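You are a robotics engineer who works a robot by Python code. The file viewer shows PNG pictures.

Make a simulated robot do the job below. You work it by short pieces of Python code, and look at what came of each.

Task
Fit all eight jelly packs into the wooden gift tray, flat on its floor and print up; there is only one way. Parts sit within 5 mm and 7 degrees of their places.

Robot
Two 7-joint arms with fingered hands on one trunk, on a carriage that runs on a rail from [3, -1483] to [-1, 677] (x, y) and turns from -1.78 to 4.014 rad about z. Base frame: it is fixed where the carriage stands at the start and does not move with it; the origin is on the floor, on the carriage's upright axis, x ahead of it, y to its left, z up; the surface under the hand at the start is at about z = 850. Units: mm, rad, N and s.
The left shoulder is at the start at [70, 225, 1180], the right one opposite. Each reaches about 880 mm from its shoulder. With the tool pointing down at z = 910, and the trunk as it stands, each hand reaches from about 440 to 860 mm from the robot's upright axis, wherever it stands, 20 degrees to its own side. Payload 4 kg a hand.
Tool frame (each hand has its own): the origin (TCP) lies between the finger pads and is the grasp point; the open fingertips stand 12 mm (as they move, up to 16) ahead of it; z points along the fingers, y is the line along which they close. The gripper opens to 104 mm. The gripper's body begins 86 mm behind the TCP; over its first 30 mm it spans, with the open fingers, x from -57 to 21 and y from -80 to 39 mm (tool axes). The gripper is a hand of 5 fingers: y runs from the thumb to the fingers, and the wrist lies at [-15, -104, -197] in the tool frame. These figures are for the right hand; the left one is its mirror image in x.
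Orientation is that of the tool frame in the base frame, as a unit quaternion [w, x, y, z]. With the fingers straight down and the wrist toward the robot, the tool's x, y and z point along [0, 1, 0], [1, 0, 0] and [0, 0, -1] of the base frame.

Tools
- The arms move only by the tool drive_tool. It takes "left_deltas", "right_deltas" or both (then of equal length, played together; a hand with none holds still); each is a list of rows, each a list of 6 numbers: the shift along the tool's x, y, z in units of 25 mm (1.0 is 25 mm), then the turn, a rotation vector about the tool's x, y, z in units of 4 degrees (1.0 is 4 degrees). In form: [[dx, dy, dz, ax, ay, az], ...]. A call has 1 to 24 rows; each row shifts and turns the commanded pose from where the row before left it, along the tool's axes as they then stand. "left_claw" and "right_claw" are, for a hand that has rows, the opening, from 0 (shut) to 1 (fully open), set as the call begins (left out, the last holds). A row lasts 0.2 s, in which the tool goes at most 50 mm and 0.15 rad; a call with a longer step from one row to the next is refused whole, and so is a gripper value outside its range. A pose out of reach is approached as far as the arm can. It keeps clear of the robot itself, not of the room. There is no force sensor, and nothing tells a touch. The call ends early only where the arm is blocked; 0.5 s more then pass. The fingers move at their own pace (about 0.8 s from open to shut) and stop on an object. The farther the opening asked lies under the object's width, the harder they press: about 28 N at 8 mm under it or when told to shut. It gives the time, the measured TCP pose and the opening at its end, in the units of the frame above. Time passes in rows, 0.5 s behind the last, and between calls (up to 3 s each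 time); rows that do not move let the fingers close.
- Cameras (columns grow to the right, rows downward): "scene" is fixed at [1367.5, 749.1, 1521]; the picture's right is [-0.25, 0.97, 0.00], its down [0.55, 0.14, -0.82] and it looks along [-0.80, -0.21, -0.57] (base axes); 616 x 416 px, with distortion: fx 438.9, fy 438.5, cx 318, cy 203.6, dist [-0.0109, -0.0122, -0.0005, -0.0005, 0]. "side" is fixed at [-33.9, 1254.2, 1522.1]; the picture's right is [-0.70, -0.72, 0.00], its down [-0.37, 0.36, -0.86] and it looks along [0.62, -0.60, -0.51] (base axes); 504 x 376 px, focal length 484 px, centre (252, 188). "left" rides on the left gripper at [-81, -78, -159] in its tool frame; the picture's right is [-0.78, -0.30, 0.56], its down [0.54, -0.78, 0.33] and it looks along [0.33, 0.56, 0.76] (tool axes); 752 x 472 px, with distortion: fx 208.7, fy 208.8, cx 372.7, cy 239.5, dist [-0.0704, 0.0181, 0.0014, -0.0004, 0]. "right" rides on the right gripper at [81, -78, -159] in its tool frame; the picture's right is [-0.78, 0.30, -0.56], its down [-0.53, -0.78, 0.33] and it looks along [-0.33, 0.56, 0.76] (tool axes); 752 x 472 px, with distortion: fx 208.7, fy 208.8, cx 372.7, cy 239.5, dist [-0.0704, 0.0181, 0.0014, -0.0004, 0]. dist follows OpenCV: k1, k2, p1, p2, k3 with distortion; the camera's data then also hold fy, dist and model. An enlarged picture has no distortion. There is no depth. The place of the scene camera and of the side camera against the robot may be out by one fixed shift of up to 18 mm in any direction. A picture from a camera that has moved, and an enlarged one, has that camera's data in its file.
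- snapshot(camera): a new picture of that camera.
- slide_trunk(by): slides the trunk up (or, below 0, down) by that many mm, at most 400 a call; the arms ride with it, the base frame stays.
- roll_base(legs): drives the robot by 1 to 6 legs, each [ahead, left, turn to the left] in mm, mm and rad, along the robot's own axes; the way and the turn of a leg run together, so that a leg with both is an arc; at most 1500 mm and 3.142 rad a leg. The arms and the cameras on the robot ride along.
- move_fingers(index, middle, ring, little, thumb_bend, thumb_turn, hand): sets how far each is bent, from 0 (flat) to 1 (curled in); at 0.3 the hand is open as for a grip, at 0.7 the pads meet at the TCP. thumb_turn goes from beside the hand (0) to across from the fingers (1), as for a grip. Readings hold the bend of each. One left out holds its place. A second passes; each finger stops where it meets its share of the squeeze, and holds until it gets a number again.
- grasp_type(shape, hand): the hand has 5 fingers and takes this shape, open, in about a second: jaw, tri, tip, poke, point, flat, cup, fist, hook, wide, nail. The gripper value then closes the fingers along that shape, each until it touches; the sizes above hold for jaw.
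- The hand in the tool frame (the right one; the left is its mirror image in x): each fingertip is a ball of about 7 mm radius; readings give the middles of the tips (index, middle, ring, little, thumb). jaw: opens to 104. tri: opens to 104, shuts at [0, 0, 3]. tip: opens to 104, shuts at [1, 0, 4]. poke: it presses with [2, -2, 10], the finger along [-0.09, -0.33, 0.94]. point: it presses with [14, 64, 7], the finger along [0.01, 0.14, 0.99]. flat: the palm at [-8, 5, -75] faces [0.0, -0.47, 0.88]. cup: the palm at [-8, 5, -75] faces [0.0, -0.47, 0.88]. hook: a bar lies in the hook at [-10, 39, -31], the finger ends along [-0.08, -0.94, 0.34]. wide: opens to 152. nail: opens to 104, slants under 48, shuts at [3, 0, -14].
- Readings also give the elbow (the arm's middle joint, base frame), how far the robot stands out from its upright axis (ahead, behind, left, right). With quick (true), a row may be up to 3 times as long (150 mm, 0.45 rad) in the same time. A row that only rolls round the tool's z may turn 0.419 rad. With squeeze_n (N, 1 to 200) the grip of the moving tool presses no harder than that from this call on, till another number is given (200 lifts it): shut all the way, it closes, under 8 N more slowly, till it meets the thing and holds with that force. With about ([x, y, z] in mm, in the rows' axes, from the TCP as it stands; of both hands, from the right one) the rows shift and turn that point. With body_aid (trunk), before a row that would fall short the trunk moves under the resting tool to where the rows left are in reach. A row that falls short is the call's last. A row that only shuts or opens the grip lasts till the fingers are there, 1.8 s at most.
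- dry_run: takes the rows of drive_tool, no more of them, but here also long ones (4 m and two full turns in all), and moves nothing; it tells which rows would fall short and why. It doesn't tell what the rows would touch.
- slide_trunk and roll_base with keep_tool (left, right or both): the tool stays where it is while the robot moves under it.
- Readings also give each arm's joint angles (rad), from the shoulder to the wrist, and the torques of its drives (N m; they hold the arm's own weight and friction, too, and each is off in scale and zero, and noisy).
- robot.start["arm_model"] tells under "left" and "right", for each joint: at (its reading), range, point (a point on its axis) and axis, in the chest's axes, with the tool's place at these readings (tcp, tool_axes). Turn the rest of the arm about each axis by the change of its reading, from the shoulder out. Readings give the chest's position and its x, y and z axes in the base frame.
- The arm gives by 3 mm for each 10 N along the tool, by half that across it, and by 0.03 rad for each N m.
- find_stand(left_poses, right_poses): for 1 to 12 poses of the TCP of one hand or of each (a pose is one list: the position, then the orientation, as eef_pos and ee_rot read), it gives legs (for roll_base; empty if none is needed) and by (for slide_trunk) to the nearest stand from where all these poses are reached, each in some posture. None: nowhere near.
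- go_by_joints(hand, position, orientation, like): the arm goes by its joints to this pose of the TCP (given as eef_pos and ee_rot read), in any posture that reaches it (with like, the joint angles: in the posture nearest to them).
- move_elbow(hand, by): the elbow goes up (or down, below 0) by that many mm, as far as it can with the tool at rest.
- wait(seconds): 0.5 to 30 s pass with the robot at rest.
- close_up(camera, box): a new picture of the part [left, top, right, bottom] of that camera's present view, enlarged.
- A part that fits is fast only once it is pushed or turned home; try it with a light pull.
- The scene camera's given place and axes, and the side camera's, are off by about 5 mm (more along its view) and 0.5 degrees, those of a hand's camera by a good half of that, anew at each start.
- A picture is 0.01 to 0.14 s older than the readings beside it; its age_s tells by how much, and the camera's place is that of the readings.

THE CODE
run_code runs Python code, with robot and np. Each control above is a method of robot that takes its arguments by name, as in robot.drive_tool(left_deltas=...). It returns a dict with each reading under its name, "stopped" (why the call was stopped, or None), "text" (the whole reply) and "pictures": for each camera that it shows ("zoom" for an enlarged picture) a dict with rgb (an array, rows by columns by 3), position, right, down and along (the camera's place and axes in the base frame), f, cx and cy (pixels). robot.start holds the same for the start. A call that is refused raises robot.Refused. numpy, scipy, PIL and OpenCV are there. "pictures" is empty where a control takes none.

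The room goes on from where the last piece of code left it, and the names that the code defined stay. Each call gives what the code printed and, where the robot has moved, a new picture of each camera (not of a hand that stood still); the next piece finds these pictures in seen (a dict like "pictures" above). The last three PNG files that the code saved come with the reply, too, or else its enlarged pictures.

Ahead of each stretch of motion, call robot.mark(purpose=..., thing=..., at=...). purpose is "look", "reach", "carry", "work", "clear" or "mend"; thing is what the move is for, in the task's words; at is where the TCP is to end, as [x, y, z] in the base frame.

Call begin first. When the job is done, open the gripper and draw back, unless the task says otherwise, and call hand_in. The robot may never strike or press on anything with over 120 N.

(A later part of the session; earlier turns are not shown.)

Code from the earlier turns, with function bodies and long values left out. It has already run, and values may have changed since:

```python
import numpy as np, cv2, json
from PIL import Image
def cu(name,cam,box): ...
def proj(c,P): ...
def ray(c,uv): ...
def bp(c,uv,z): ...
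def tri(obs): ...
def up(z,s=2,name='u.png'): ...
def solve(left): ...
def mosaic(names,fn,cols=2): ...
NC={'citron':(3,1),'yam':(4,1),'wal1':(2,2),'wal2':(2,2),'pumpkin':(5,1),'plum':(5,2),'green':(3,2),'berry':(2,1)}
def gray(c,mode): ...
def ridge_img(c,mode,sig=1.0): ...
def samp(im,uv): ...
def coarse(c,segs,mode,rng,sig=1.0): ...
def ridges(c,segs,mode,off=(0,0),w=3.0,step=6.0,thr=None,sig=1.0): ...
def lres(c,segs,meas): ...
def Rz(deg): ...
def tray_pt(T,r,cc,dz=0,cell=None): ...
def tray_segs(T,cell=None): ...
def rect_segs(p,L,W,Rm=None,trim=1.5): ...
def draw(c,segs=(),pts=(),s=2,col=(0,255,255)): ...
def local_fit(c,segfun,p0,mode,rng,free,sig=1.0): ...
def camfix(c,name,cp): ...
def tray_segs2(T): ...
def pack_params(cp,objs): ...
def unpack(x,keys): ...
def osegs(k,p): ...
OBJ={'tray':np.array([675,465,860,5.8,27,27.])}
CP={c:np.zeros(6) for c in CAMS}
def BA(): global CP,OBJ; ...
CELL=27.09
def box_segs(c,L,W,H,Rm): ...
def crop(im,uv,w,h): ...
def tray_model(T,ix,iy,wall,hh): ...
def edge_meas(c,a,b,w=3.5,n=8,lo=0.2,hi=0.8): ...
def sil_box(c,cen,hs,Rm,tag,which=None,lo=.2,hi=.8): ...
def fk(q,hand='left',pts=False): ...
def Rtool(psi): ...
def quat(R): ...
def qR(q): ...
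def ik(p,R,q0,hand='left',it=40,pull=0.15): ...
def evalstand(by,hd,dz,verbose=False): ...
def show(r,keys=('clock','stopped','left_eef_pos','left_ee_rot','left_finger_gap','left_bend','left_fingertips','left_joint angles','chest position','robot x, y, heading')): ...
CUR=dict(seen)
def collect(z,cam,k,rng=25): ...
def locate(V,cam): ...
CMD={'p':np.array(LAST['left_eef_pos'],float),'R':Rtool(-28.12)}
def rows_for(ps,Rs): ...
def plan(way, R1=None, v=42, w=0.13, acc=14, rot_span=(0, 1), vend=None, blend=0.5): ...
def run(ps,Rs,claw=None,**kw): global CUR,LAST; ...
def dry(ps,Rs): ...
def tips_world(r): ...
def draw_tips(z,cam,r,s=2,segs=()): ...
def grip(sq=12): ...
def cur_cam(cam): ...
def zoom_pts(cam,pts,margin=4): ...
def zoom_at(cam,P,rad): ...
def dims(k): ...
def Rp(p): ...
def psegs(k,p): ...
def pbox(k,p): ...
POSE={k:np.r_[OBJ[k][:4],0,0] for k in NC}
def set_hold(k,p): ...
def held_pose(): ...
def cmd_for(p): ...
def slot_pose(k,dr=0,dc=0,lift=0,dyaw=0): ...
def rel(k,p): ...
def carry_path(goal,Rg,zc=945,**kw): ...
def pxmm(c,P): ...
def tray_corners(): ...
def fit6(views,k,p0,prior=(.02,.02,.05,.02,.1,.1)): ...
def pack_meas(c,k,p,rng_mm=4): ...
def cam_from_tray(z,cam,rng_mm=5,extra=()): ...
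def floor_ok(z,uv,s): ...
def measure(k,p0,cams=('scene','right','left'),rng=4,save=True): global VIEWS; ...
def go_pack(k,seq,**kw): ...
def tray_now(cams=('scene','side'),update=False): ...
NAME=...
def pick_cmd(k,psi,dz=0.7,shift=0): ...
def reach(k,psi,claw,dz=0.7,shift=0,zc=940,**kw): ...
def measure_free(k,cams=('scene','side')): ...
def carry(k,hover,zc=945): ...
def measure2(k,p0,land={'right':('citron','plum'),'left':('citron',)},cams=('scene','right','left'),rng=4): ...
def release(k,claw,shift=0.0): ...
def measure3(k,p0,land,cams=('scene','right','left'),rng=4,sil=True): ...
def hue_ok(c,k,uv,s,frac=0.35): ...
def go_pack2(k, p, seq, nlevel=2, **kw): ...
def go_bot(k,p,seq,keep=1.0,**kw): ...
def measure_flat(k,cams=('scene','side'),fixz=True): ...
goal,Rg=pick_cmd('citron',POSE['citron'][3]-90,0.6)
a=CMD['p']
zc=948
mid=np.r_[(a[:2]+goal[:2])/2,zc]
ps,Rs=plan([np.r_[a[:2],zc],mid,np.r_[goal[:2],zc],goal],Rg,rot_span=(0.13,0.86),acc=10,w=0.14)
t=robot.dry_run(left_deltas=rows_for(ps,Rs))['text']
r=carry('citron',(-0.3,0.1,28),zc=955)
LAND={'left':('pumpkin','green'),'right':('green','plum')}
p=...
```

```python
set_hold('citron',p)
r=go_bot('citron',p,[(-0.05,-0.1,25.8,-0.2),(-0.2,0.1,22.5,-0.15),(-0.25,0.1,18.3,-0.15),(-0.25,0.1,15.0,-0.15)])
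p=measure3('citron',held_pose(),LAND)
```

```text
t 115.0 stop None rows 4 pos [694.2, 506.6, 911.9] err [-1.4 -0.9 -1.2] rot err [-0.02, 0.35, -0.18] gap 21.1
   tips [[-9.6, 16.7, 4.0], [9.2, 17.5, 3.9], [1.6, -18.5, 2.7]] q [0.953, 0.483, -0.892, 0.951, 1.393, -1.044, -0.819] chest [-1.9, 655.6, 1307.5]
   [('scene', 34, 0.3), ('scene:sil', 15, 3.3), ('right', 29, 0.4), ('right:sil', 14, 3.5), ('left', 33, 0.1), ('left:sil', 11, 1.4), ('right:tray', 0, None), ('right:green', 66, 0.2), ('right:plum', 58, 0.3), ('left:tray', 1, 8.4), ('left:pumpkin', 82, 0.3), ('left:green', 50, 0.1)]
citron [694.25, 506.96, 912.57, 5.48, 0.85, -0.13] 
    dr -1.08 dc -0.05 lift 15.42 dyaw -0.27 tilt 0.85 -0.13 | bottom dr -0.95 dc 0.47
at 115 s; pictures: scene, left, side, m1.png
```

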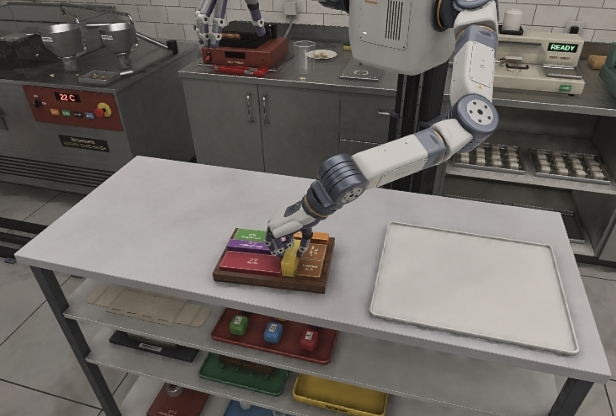

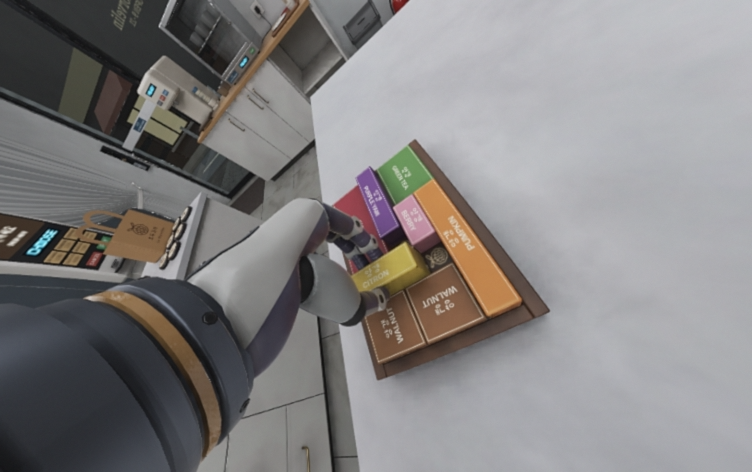

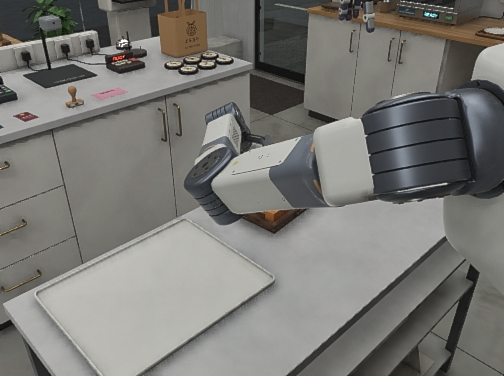

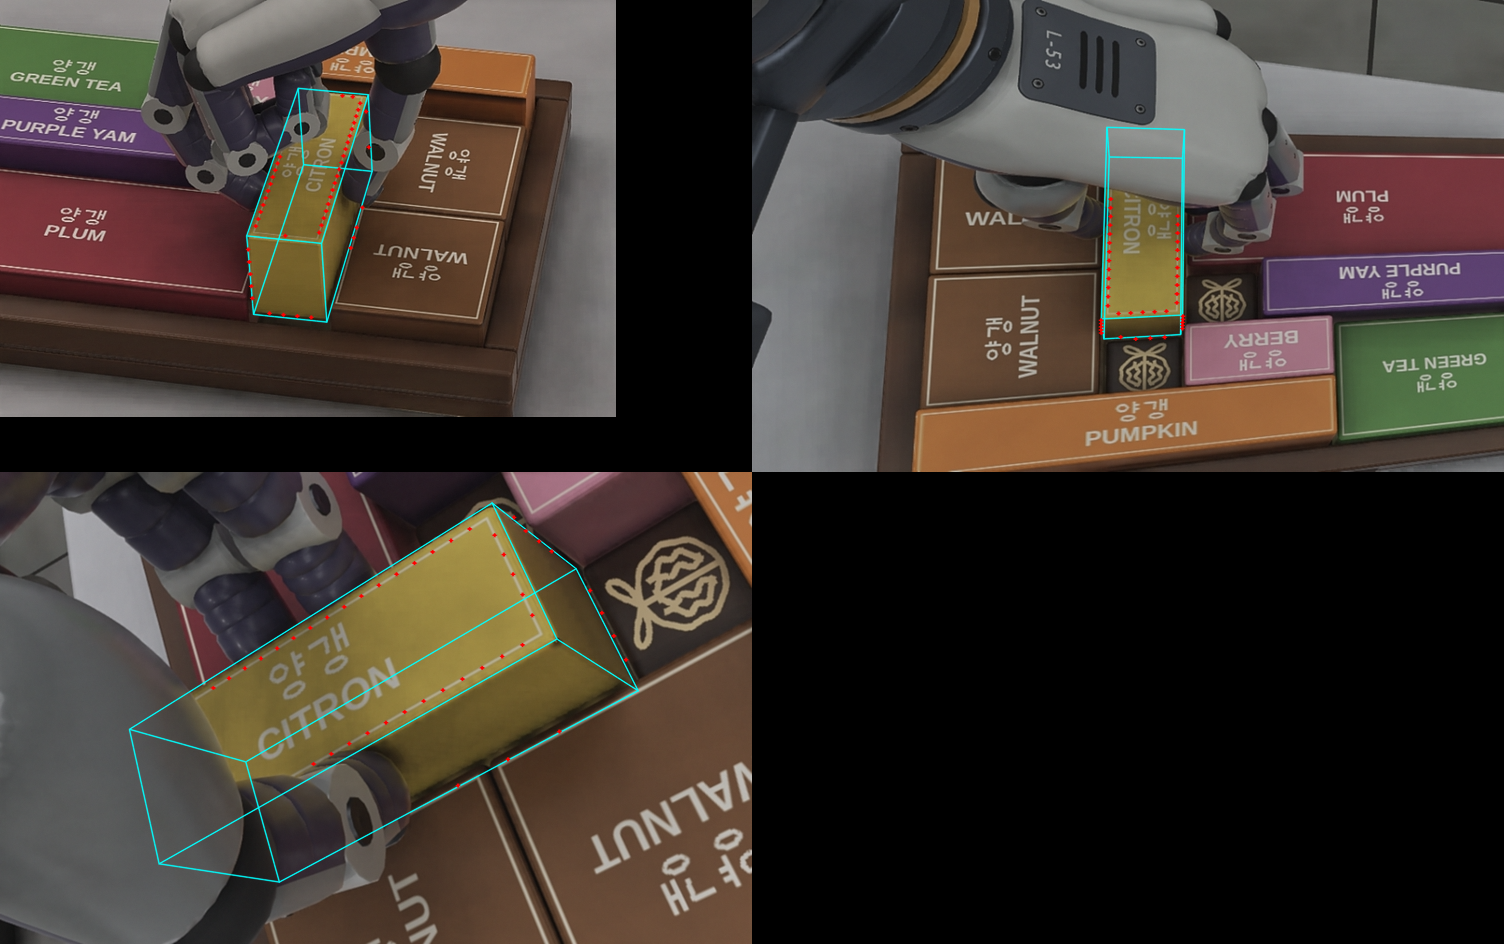

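```python
set_hold('citron',p)
r=go_bot('citron',p,[(-0.6,0.4,14.7,-0.25),(-0.5,0.35,13.0,-0.25),(-0.5,0.35,10.5,-0.25)])
p=measure3('citron',held_pose(),LAND)
if p[2]-slot_pose('citron')[2]<12 and abs(p[5])<1.2:
    set_hold('citron',p)
    r=go_bot('citron',p,[(-0.35,0.3,8.5,-0.2),(-0.35,0.25,5.3,-0.2),(-0.35,0.2,2.5,-0.2),(-0.35,0.2,1.1,-0.2)])
    p=measure3('citron',held_pose(),LAND)
```

```text
t 116.0 stop None rows 3 pos [695.1, 507.8, 906.4] err [-0.9  0.4 -1.8] rot err [0.1, 0.35, 0.03] gap 21.1
   tips [[-9.6, 16.7, 4.0], [9.2, 17.5, 3.9], [1.6, -18.5, 2.7]] q [0.951, 0.476, -0.89, 0.932, 1.395, -1.038, -0.834] chest [-1.9, 655.7, 1307.5]
   [('scene', 36, 0.4), ('scene:sil', 9, 1.7), ('right', 29, 0.3), ('right:sil', 14, 3.5), ('left', 33, 0.2), ('left:sil', 8, 0.9), ('right:tray', 0, None), ('right:green', 66, 0.2), ('right:plum', 58, 0.5), ('left:tray', 0, None), ('left:pumpkin', 82, 0.1), ('left:green', 50, 0.1)]
citron [695.28, 507.5, 907.43, 5.52, 0.78, -0.14] 
    dr -0.00 dc 0.38 lift 10.28 dyaw -0.24 tilt 0.78 -0.14 | bottom dr 0.14 dc 0.86
t 117.1 stop None rows 4 pos [694.0, 506.0, 898.5] err [-1.6 -0.7 -0.5] rot err [-0.02, 0.35, -0.24] gap 21.1
   tips [[-9.6, 16.7, 4.0], [9.2, 17.5, 3.9], [1.6, -18.5, 2.7]] q [0.942, 0.464, -0.888, 0.908, 1.396, -1.025, -0.853] chest [-1.9, 655.7, 1307.5]
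   [('scene', 36, 0.3), ('scene:sil', 7, 1.6), ('right', 29, 0.3), ('right:sil', 11, 2.8), ('left', 33, 0.2), ('left:sil', 2, 1.2), ('right:tray', 0, None), ('right:green', 66, 0.3), ('right:plum', 57, 0.4), ('left:tray', 1, 9.0), ('left:pumpkin', 82, 0.1), ('left:green', 50, 0.1)]
citron [694.81, 506.28, 898.31, 5.49, 0.87, -0.15] 
    dr -0.59 dc -0.78 lift 1.16 dyaw -0.26 tilt 0.87 -0.15 | bottom dr -0.44 dc -0.25
at 117 s; pictures: scene, left, side, m1.png
```

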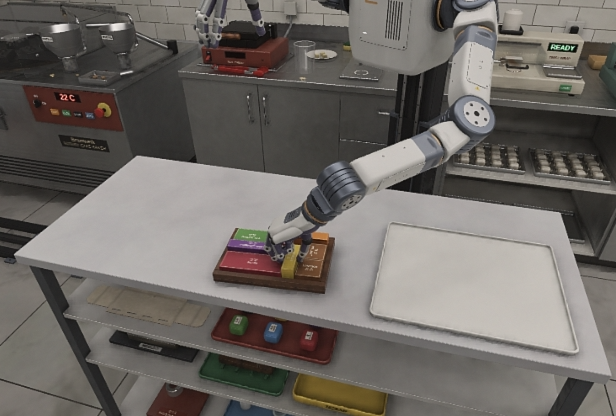

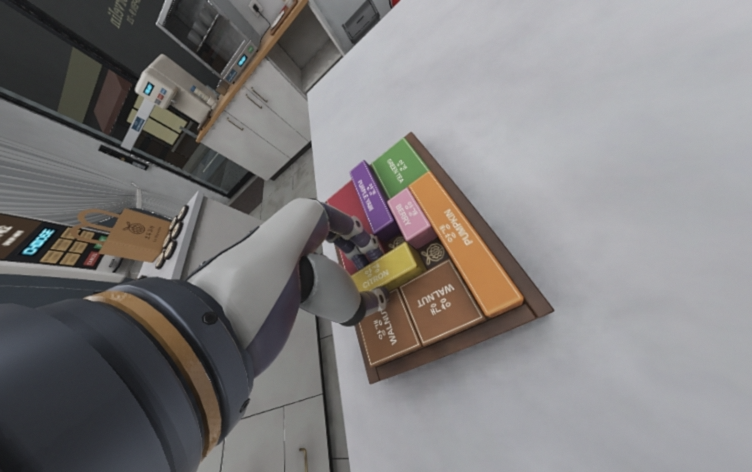

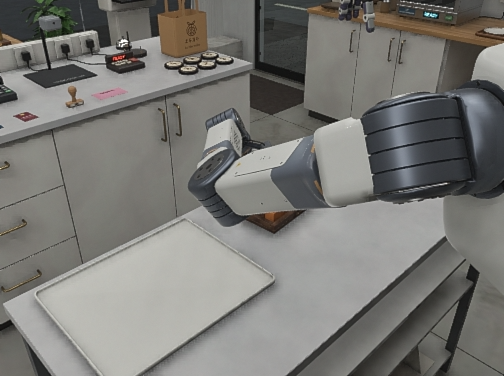

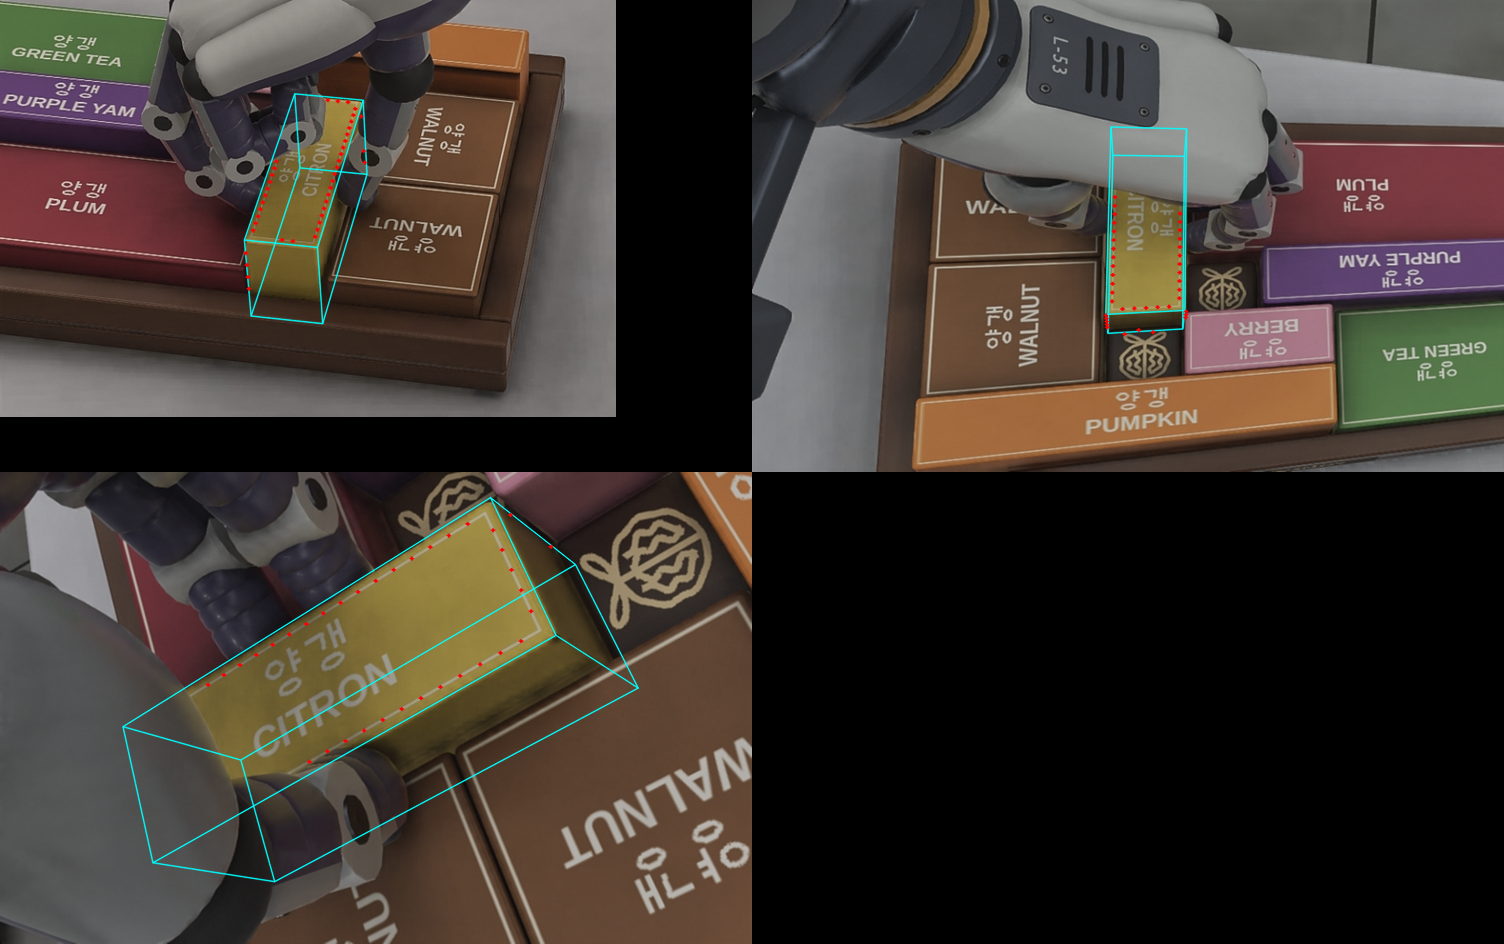

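```python
r=release('citron',0.33,0.0)
end=np.array([570,720,1030.])
robot.mark(purpose='clear',thing=NAME['citron'],at=[float(x) for x in end])
ps,Rs=plan([CMD['p']+[0,0,42]],acc=11,vend=16)
r=run(ps,Rs)
ps,Rs=plan([CMD['p']+[0,15,55],end],Rtool(-50),acc=14)
t=robot.dry_run(left_deltas=rows_for(ps,Rs))['text']; print(t)
if t.startswith('every row'): r=run(ps,Rs,claw=1.0)
```

```text
t 118.5 stop None rows 1 pos [694.0, 506.2, 898.7] err [-1.6 -0.5 -0.3] rot err [-0.01, 0.23, -0.24] gap 33.7
   tips [[-9.3, 23.8, 3.9], [9.8, 23.8, 3.8], [1.4, -26.2, 3.0]] q [0.942, 0.464, -0.888, 0.908, 1.395, -1.025, -0.853] chest [-2.1, 655.7, 1307.5]
t 119.8 stop None rows 4 pos [693.9, 508.1, 940.1] err [-1.7  1.4 -0.9] rot err [0.11, 0.12, -0.01] gap 34.1
   tips [[-9.3, 23.8, 3.9], [8.5, 25.1, 3.9], [1.4, -26.2, 3.0]] q [0.99, 0.52, -0.915, 1.018, 1.401, -1.073, -0.754] chest [-0.7, 656.6, 1303.7]
every row is in reach
left fingertips at the last pose, as now bent (base frame): [[578.0, 696.0, 1026.0], [592.0, 707.0, 1026.0], [584.0, 742.0, 1086.0], [592.0, 750.0, 1092.0], [553.0, 741.0, 1027.0]]
t 122.1 stop None rows 10 pos [568.7, 718.7, 1029.9] err [-1.3 -1.3 -0.1] rot err [-0.11, -0.04, 0.13] gap 98.1
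   tips [[-8.3, 56.9, 3.2], [9.8, 59.3, 4.0], [0.6, -58.2, 1.8]] q [0.59, 1.417, -0.775, 2.131, 1.143, -0.871, 0.377] chest [-1.0, 656.9, 1303.6]
at 122 s; pictures: scene, left, side
```

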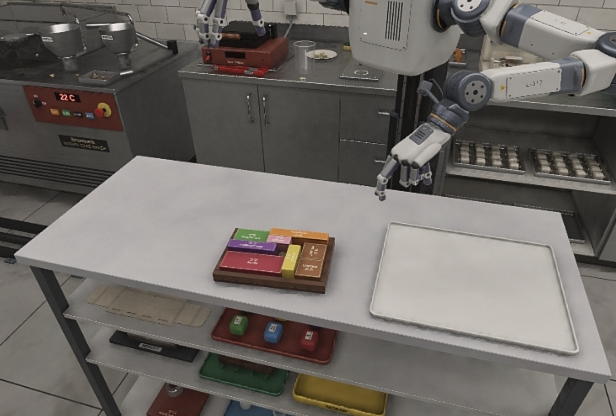

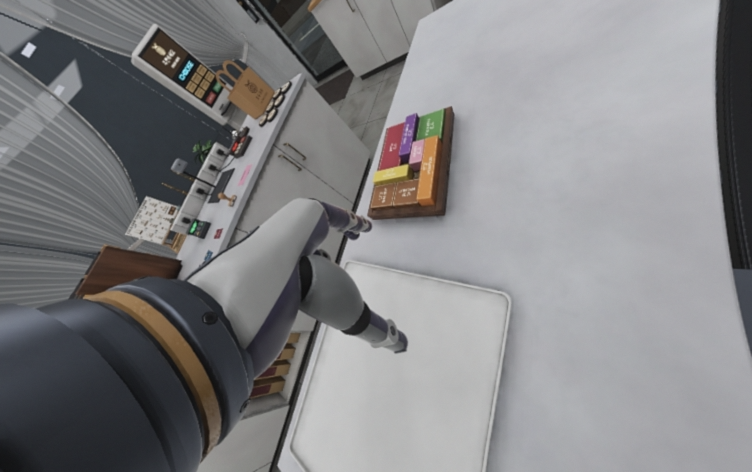

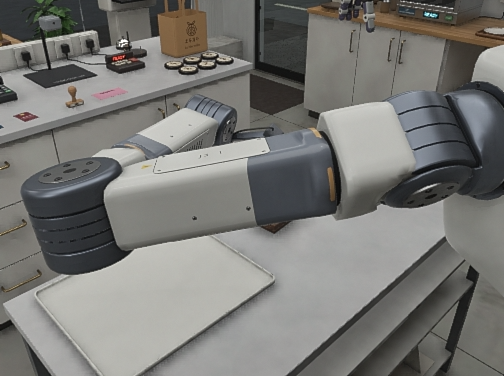

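```python
POSE['citron']=slot_pose('citron',-0.4,0,-0.16)
CUR['right']=robot.snapshot(camera='right')['pictures']['right']
for k in NC:
    oth=[o for o in ('green','plum','wal2','pumpkin') if o!=k][:3]
    q=measure3(k,POSE[k],{'right':oth,'left':oth},sil=False,rng=2)
T=OBJ['tray']; ms=tray_model(T,5*CELL,8*CELL,12,13.6)[12:]
zs_=zoom_pts('scene',tray_corners(),8); zr=zoom_pts('right',tray_corners(),8)
Image.fromarray(draw(camfix(zs_,'scene',CP),ms,s=2)).save('m2.png'); Image.fromarray(draw(zr,s=2)).save('m1.png')
```

```text
[('scene', 50, 0.4), ('scene:sil', 0, None), ('right', 50, 0.4), ('right:sil', 0, None), ('left', 44, 0.3), ('left:sil', 0, None), ('right:tray', 0, None), ('right:green', 66, 0.4), ('right:plum', 87, 0.4), ('right:wal2', 52, 0.3), ('left:tray', 5, 3.7), ('left:green', 49, 0.2), ('left:plum', 42, 0.3), ('left:wal2', 52, 0.2)]
citron [694.79, 506.55, 896.95, 5.81, -0.08, 0.02] 
    dr -0.58 dc -0.51 lift -0.20 dyaw 0.06 tilt -0.08 0.02 | bottom dr -0.60 dc -0.56
   [('scene', 66, 0.4), ('scene:sil', 0, None), ('right', 66, 0.5), ('right:sil', 0, None), ('left', 65, 0.3), ('left:sil', 0, None), ('right:tray', 0, None), ('right:green', 66, 0.5), ('right:plum', 84, 0.4), ('right:wal2', 52, 0.2), ('left:tray', 4, 3.1), ('left:green', 49, 0.2), ('left:plum', 41, 0.2), ('left:wal2', 52, 0.3)]
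yam [678.52, 410.52, 897.04, 95.79, -0.01, -0.04] 
    dr 0.69 dc 0.38 lift -0.11 dyaw 0.04 tilt -0.01 -0.04 | bottom dr 0.72 dc 0.38
   [('scene', 52, 0.5), ('scene:sil', 0, None), ('right', 52, 0.2), ('right:sil', 0, None), ('left', 49, 0.4), ('left:sil', 0, None), ('right:tray', 0, None), ('right:green', 66, 0.4), ('right:plum', 85, 0.4), ('right:wal2', 52, 0.2), ('left:tray', 5, 3.7), ('left:green', 49, 0.2), ('left:plum', 40, 0.2), ('left:wal2', 52, 0.5)]
wal1 [651.84, 543.83, 884.97, 95.8, 0.0, 0.0] 
    dr 1.05 dc 0.25 lift -0.18 dyaw 0.05 tilt 0.00 0.00 | bottom dr 1.05 dc 0.25
   [('scene', 52, 0.2), ('scene:sil', 0, None), ('right', 52, 0.4), ('right:sil', 0, None), ('left', 52, 0.2), ('left:sil', 0, None), ('right:tray', 0, None), ('right:green', 66, 0.3), ('right:plum', 86, 0.4), ('right:pumpkin', 82, 0.2), ('left:tray', 4, 4.7), ('left:green', 49, 0.2), ('left:plum', 40, 0.3), ('left:pumpkin', 82, 0.2)]
wal2 [704.68, 549.21, 884.99, 5.98, -0.08, -0.04] 
    dr -0.01 dc 0.31 lift -0.16 dyaw 0.23 tilt -0.08 -0.04 | bottom dr 0.00 dc 0.27
   [('scene', 51, 0.4), ('scene:sil', 0, None), ('right', 82, 0.3), ('right:sil', 0, None), ('left', 82, 0.2), ('left:sil', 0, None), ('right:tray', 0, None), ('right:green', 66, 0.3), ('right:plum', 84, 0.3), ('right:wal2', 52, 0.2), ('left:tray', 5, 3.3), ('left:green', 49, 0.1), ('left:plum', 41, 0.3), ('left:wal2', 52, 0.2)]
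pumpkin [615.15, 498.89, 897.02, 95.82, -0.02, 0.02] 
    dr 0.67 dc -0.15 lift -0.13 dyaw 0.07 tilt -0.02 0.02 | bottom dr 0.66 dc -0.16
   [('scene', 87, 0.2), ('scene:sil', 0, None), ('right', 68, 0.4), ('right:sil', 0, None), ('left', 39, 0.4), ('left:sil', 0, None), ('right:tray', 0, None), ('right:green', 66, 0.3), ('right:wal2', 52, 0.3), ('right:pumpkin', 82, 0.2), ('left:tray', 5, 4.3), ('left:green', 49, 0.2), ('left:wal2', 52, 0.2), ('left:pumpkin', 82, 0.2)]
plum [717.06, 427.33, 885.01, 95.83, -0.04, 0.03] 
    dr 0.09 dc -0.30 lift -0.14 dyaw 0.07 tilt -0.04 0.03 | bottom dr 0.08 dc -0.31
   [('scene', 31, 0.2), ('scene:sil', 0, None), ('right', 66, 0.5), ('right:sil', 0, None), ('left', 49, 0.2), ('left:sil', 0, None), ('right:tray', 0, None), ('right:plum', 84, 0.4), ('right:wal2', 52, 0.2), ('right:pumpkin', 82, 0.1), ('left:tray', 5, 4.0), ('left:plum', 40, 0.3), ('left:wal2', 52, 0.3), ('left:pumpkin', 82, 0.1)]
green [638.43, 392.13, 885.0, 95.79, 0.03, -0.12] 
    dr -0.40 dc -0.35 lift -0.15 dyaw 0.04 tilt 0.03 -0.12 | bottom dr -0.35 dc -0.34
   [('scene', 36, 0.3), ('scene:sil', 0, None), ('right', 36, 0.4), ('right:sil', 0, None), ('left', 36, 0.2), ('left:sil', 0, None), ('right:tray', 0, None), ('right:green', 66, 0.3), ('right:plum', 83, 0.3), ('right:wal2', 52, 0.2), ('left:tray', 4, 2.5), ('left:green', 48, 0.1), ('left:plum', 41, 0.3), ('left:wal2', 52, 0.2)]
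berry [645.66, 461.62, 896.95, 95.83, -0.04, -0.02] 
    dr 0.21 dc 0.35 lift -0.20 dyaw 0.07 tilt -0.04 -0.02 | bottom dr 0.22 dc 0.32
at 168 s; pictures: m2.png, m1.png
```

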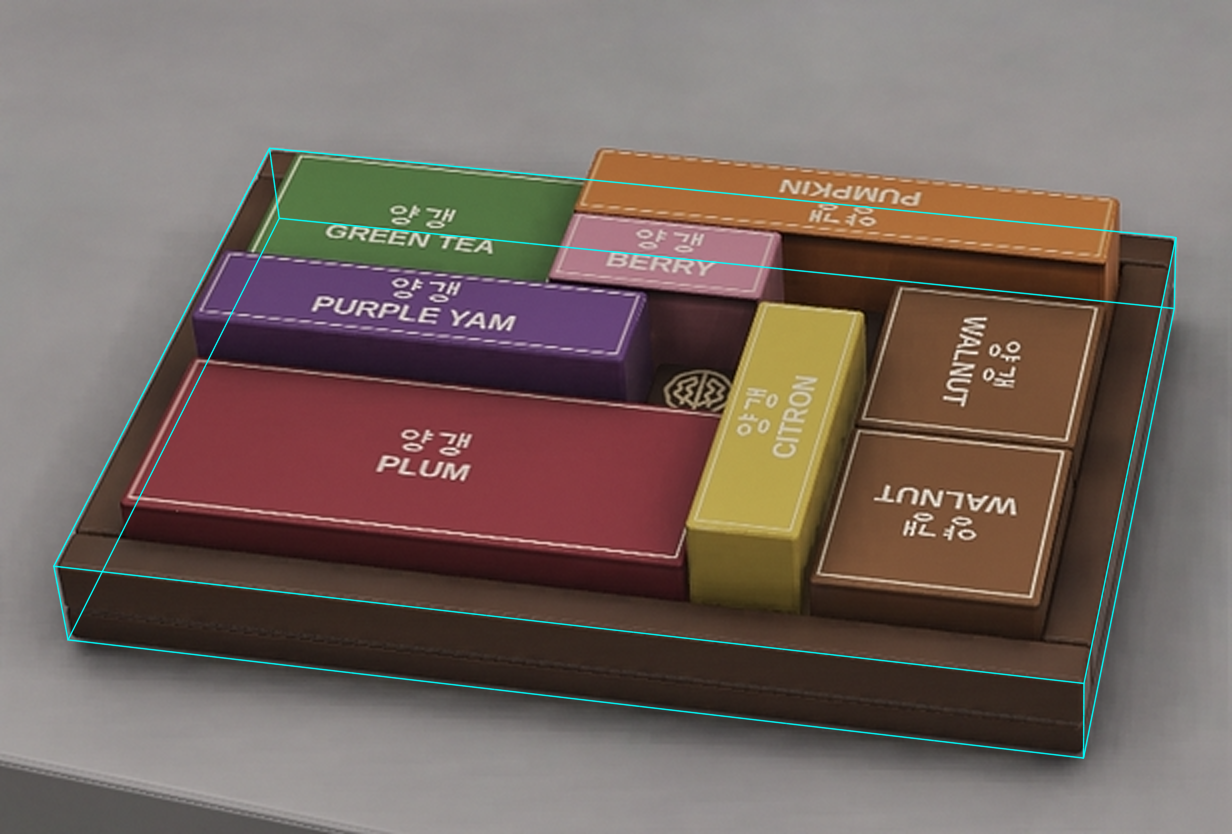

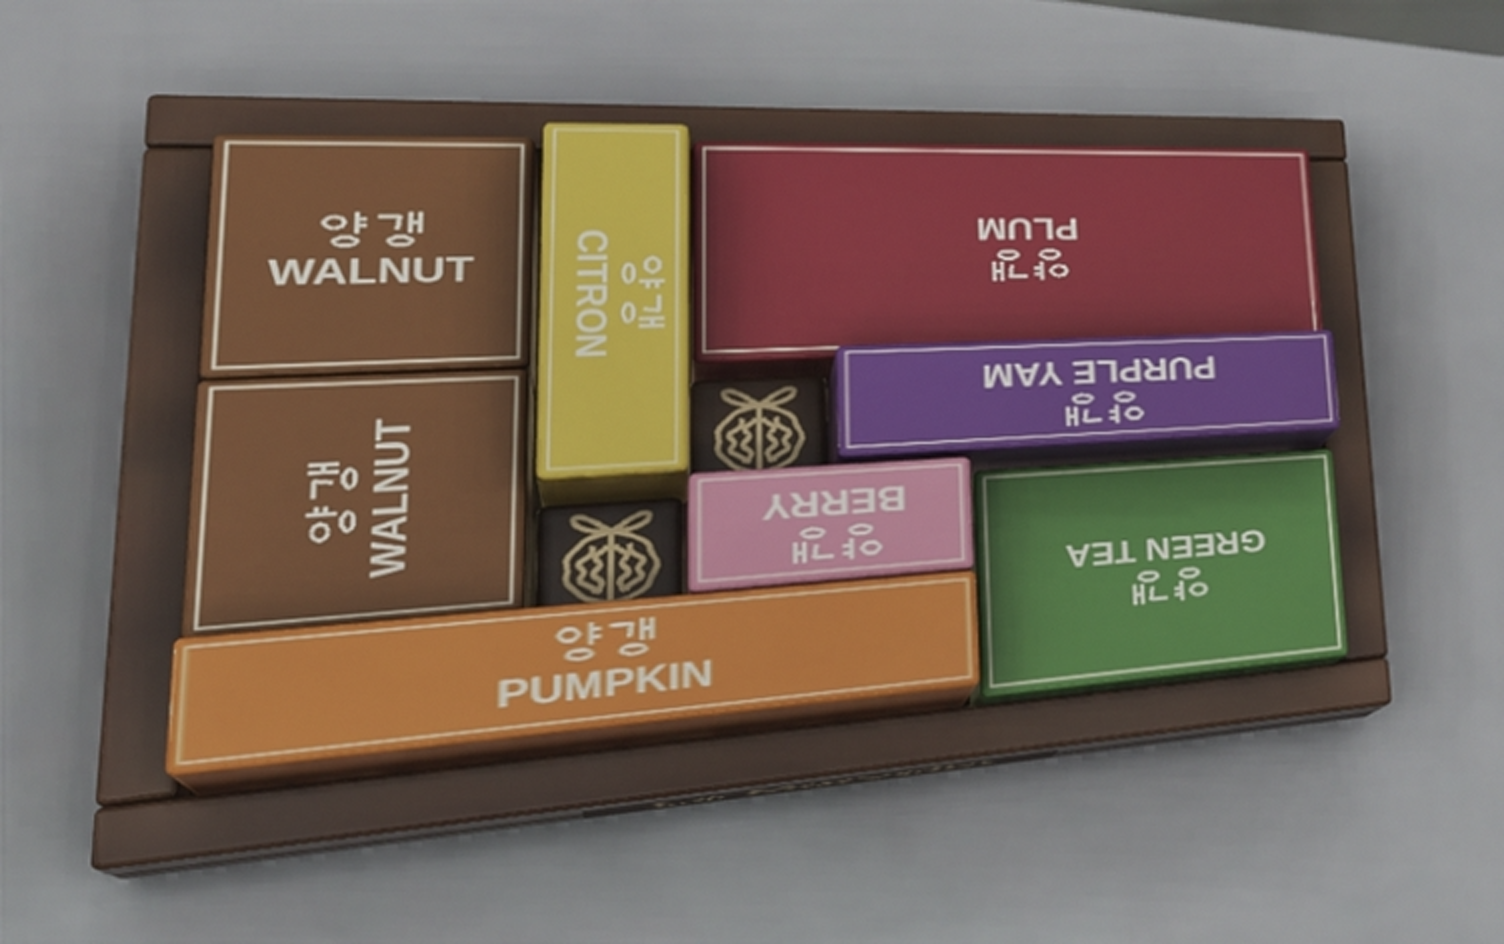

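Request:
hand_in()

```text
Handed in.
```

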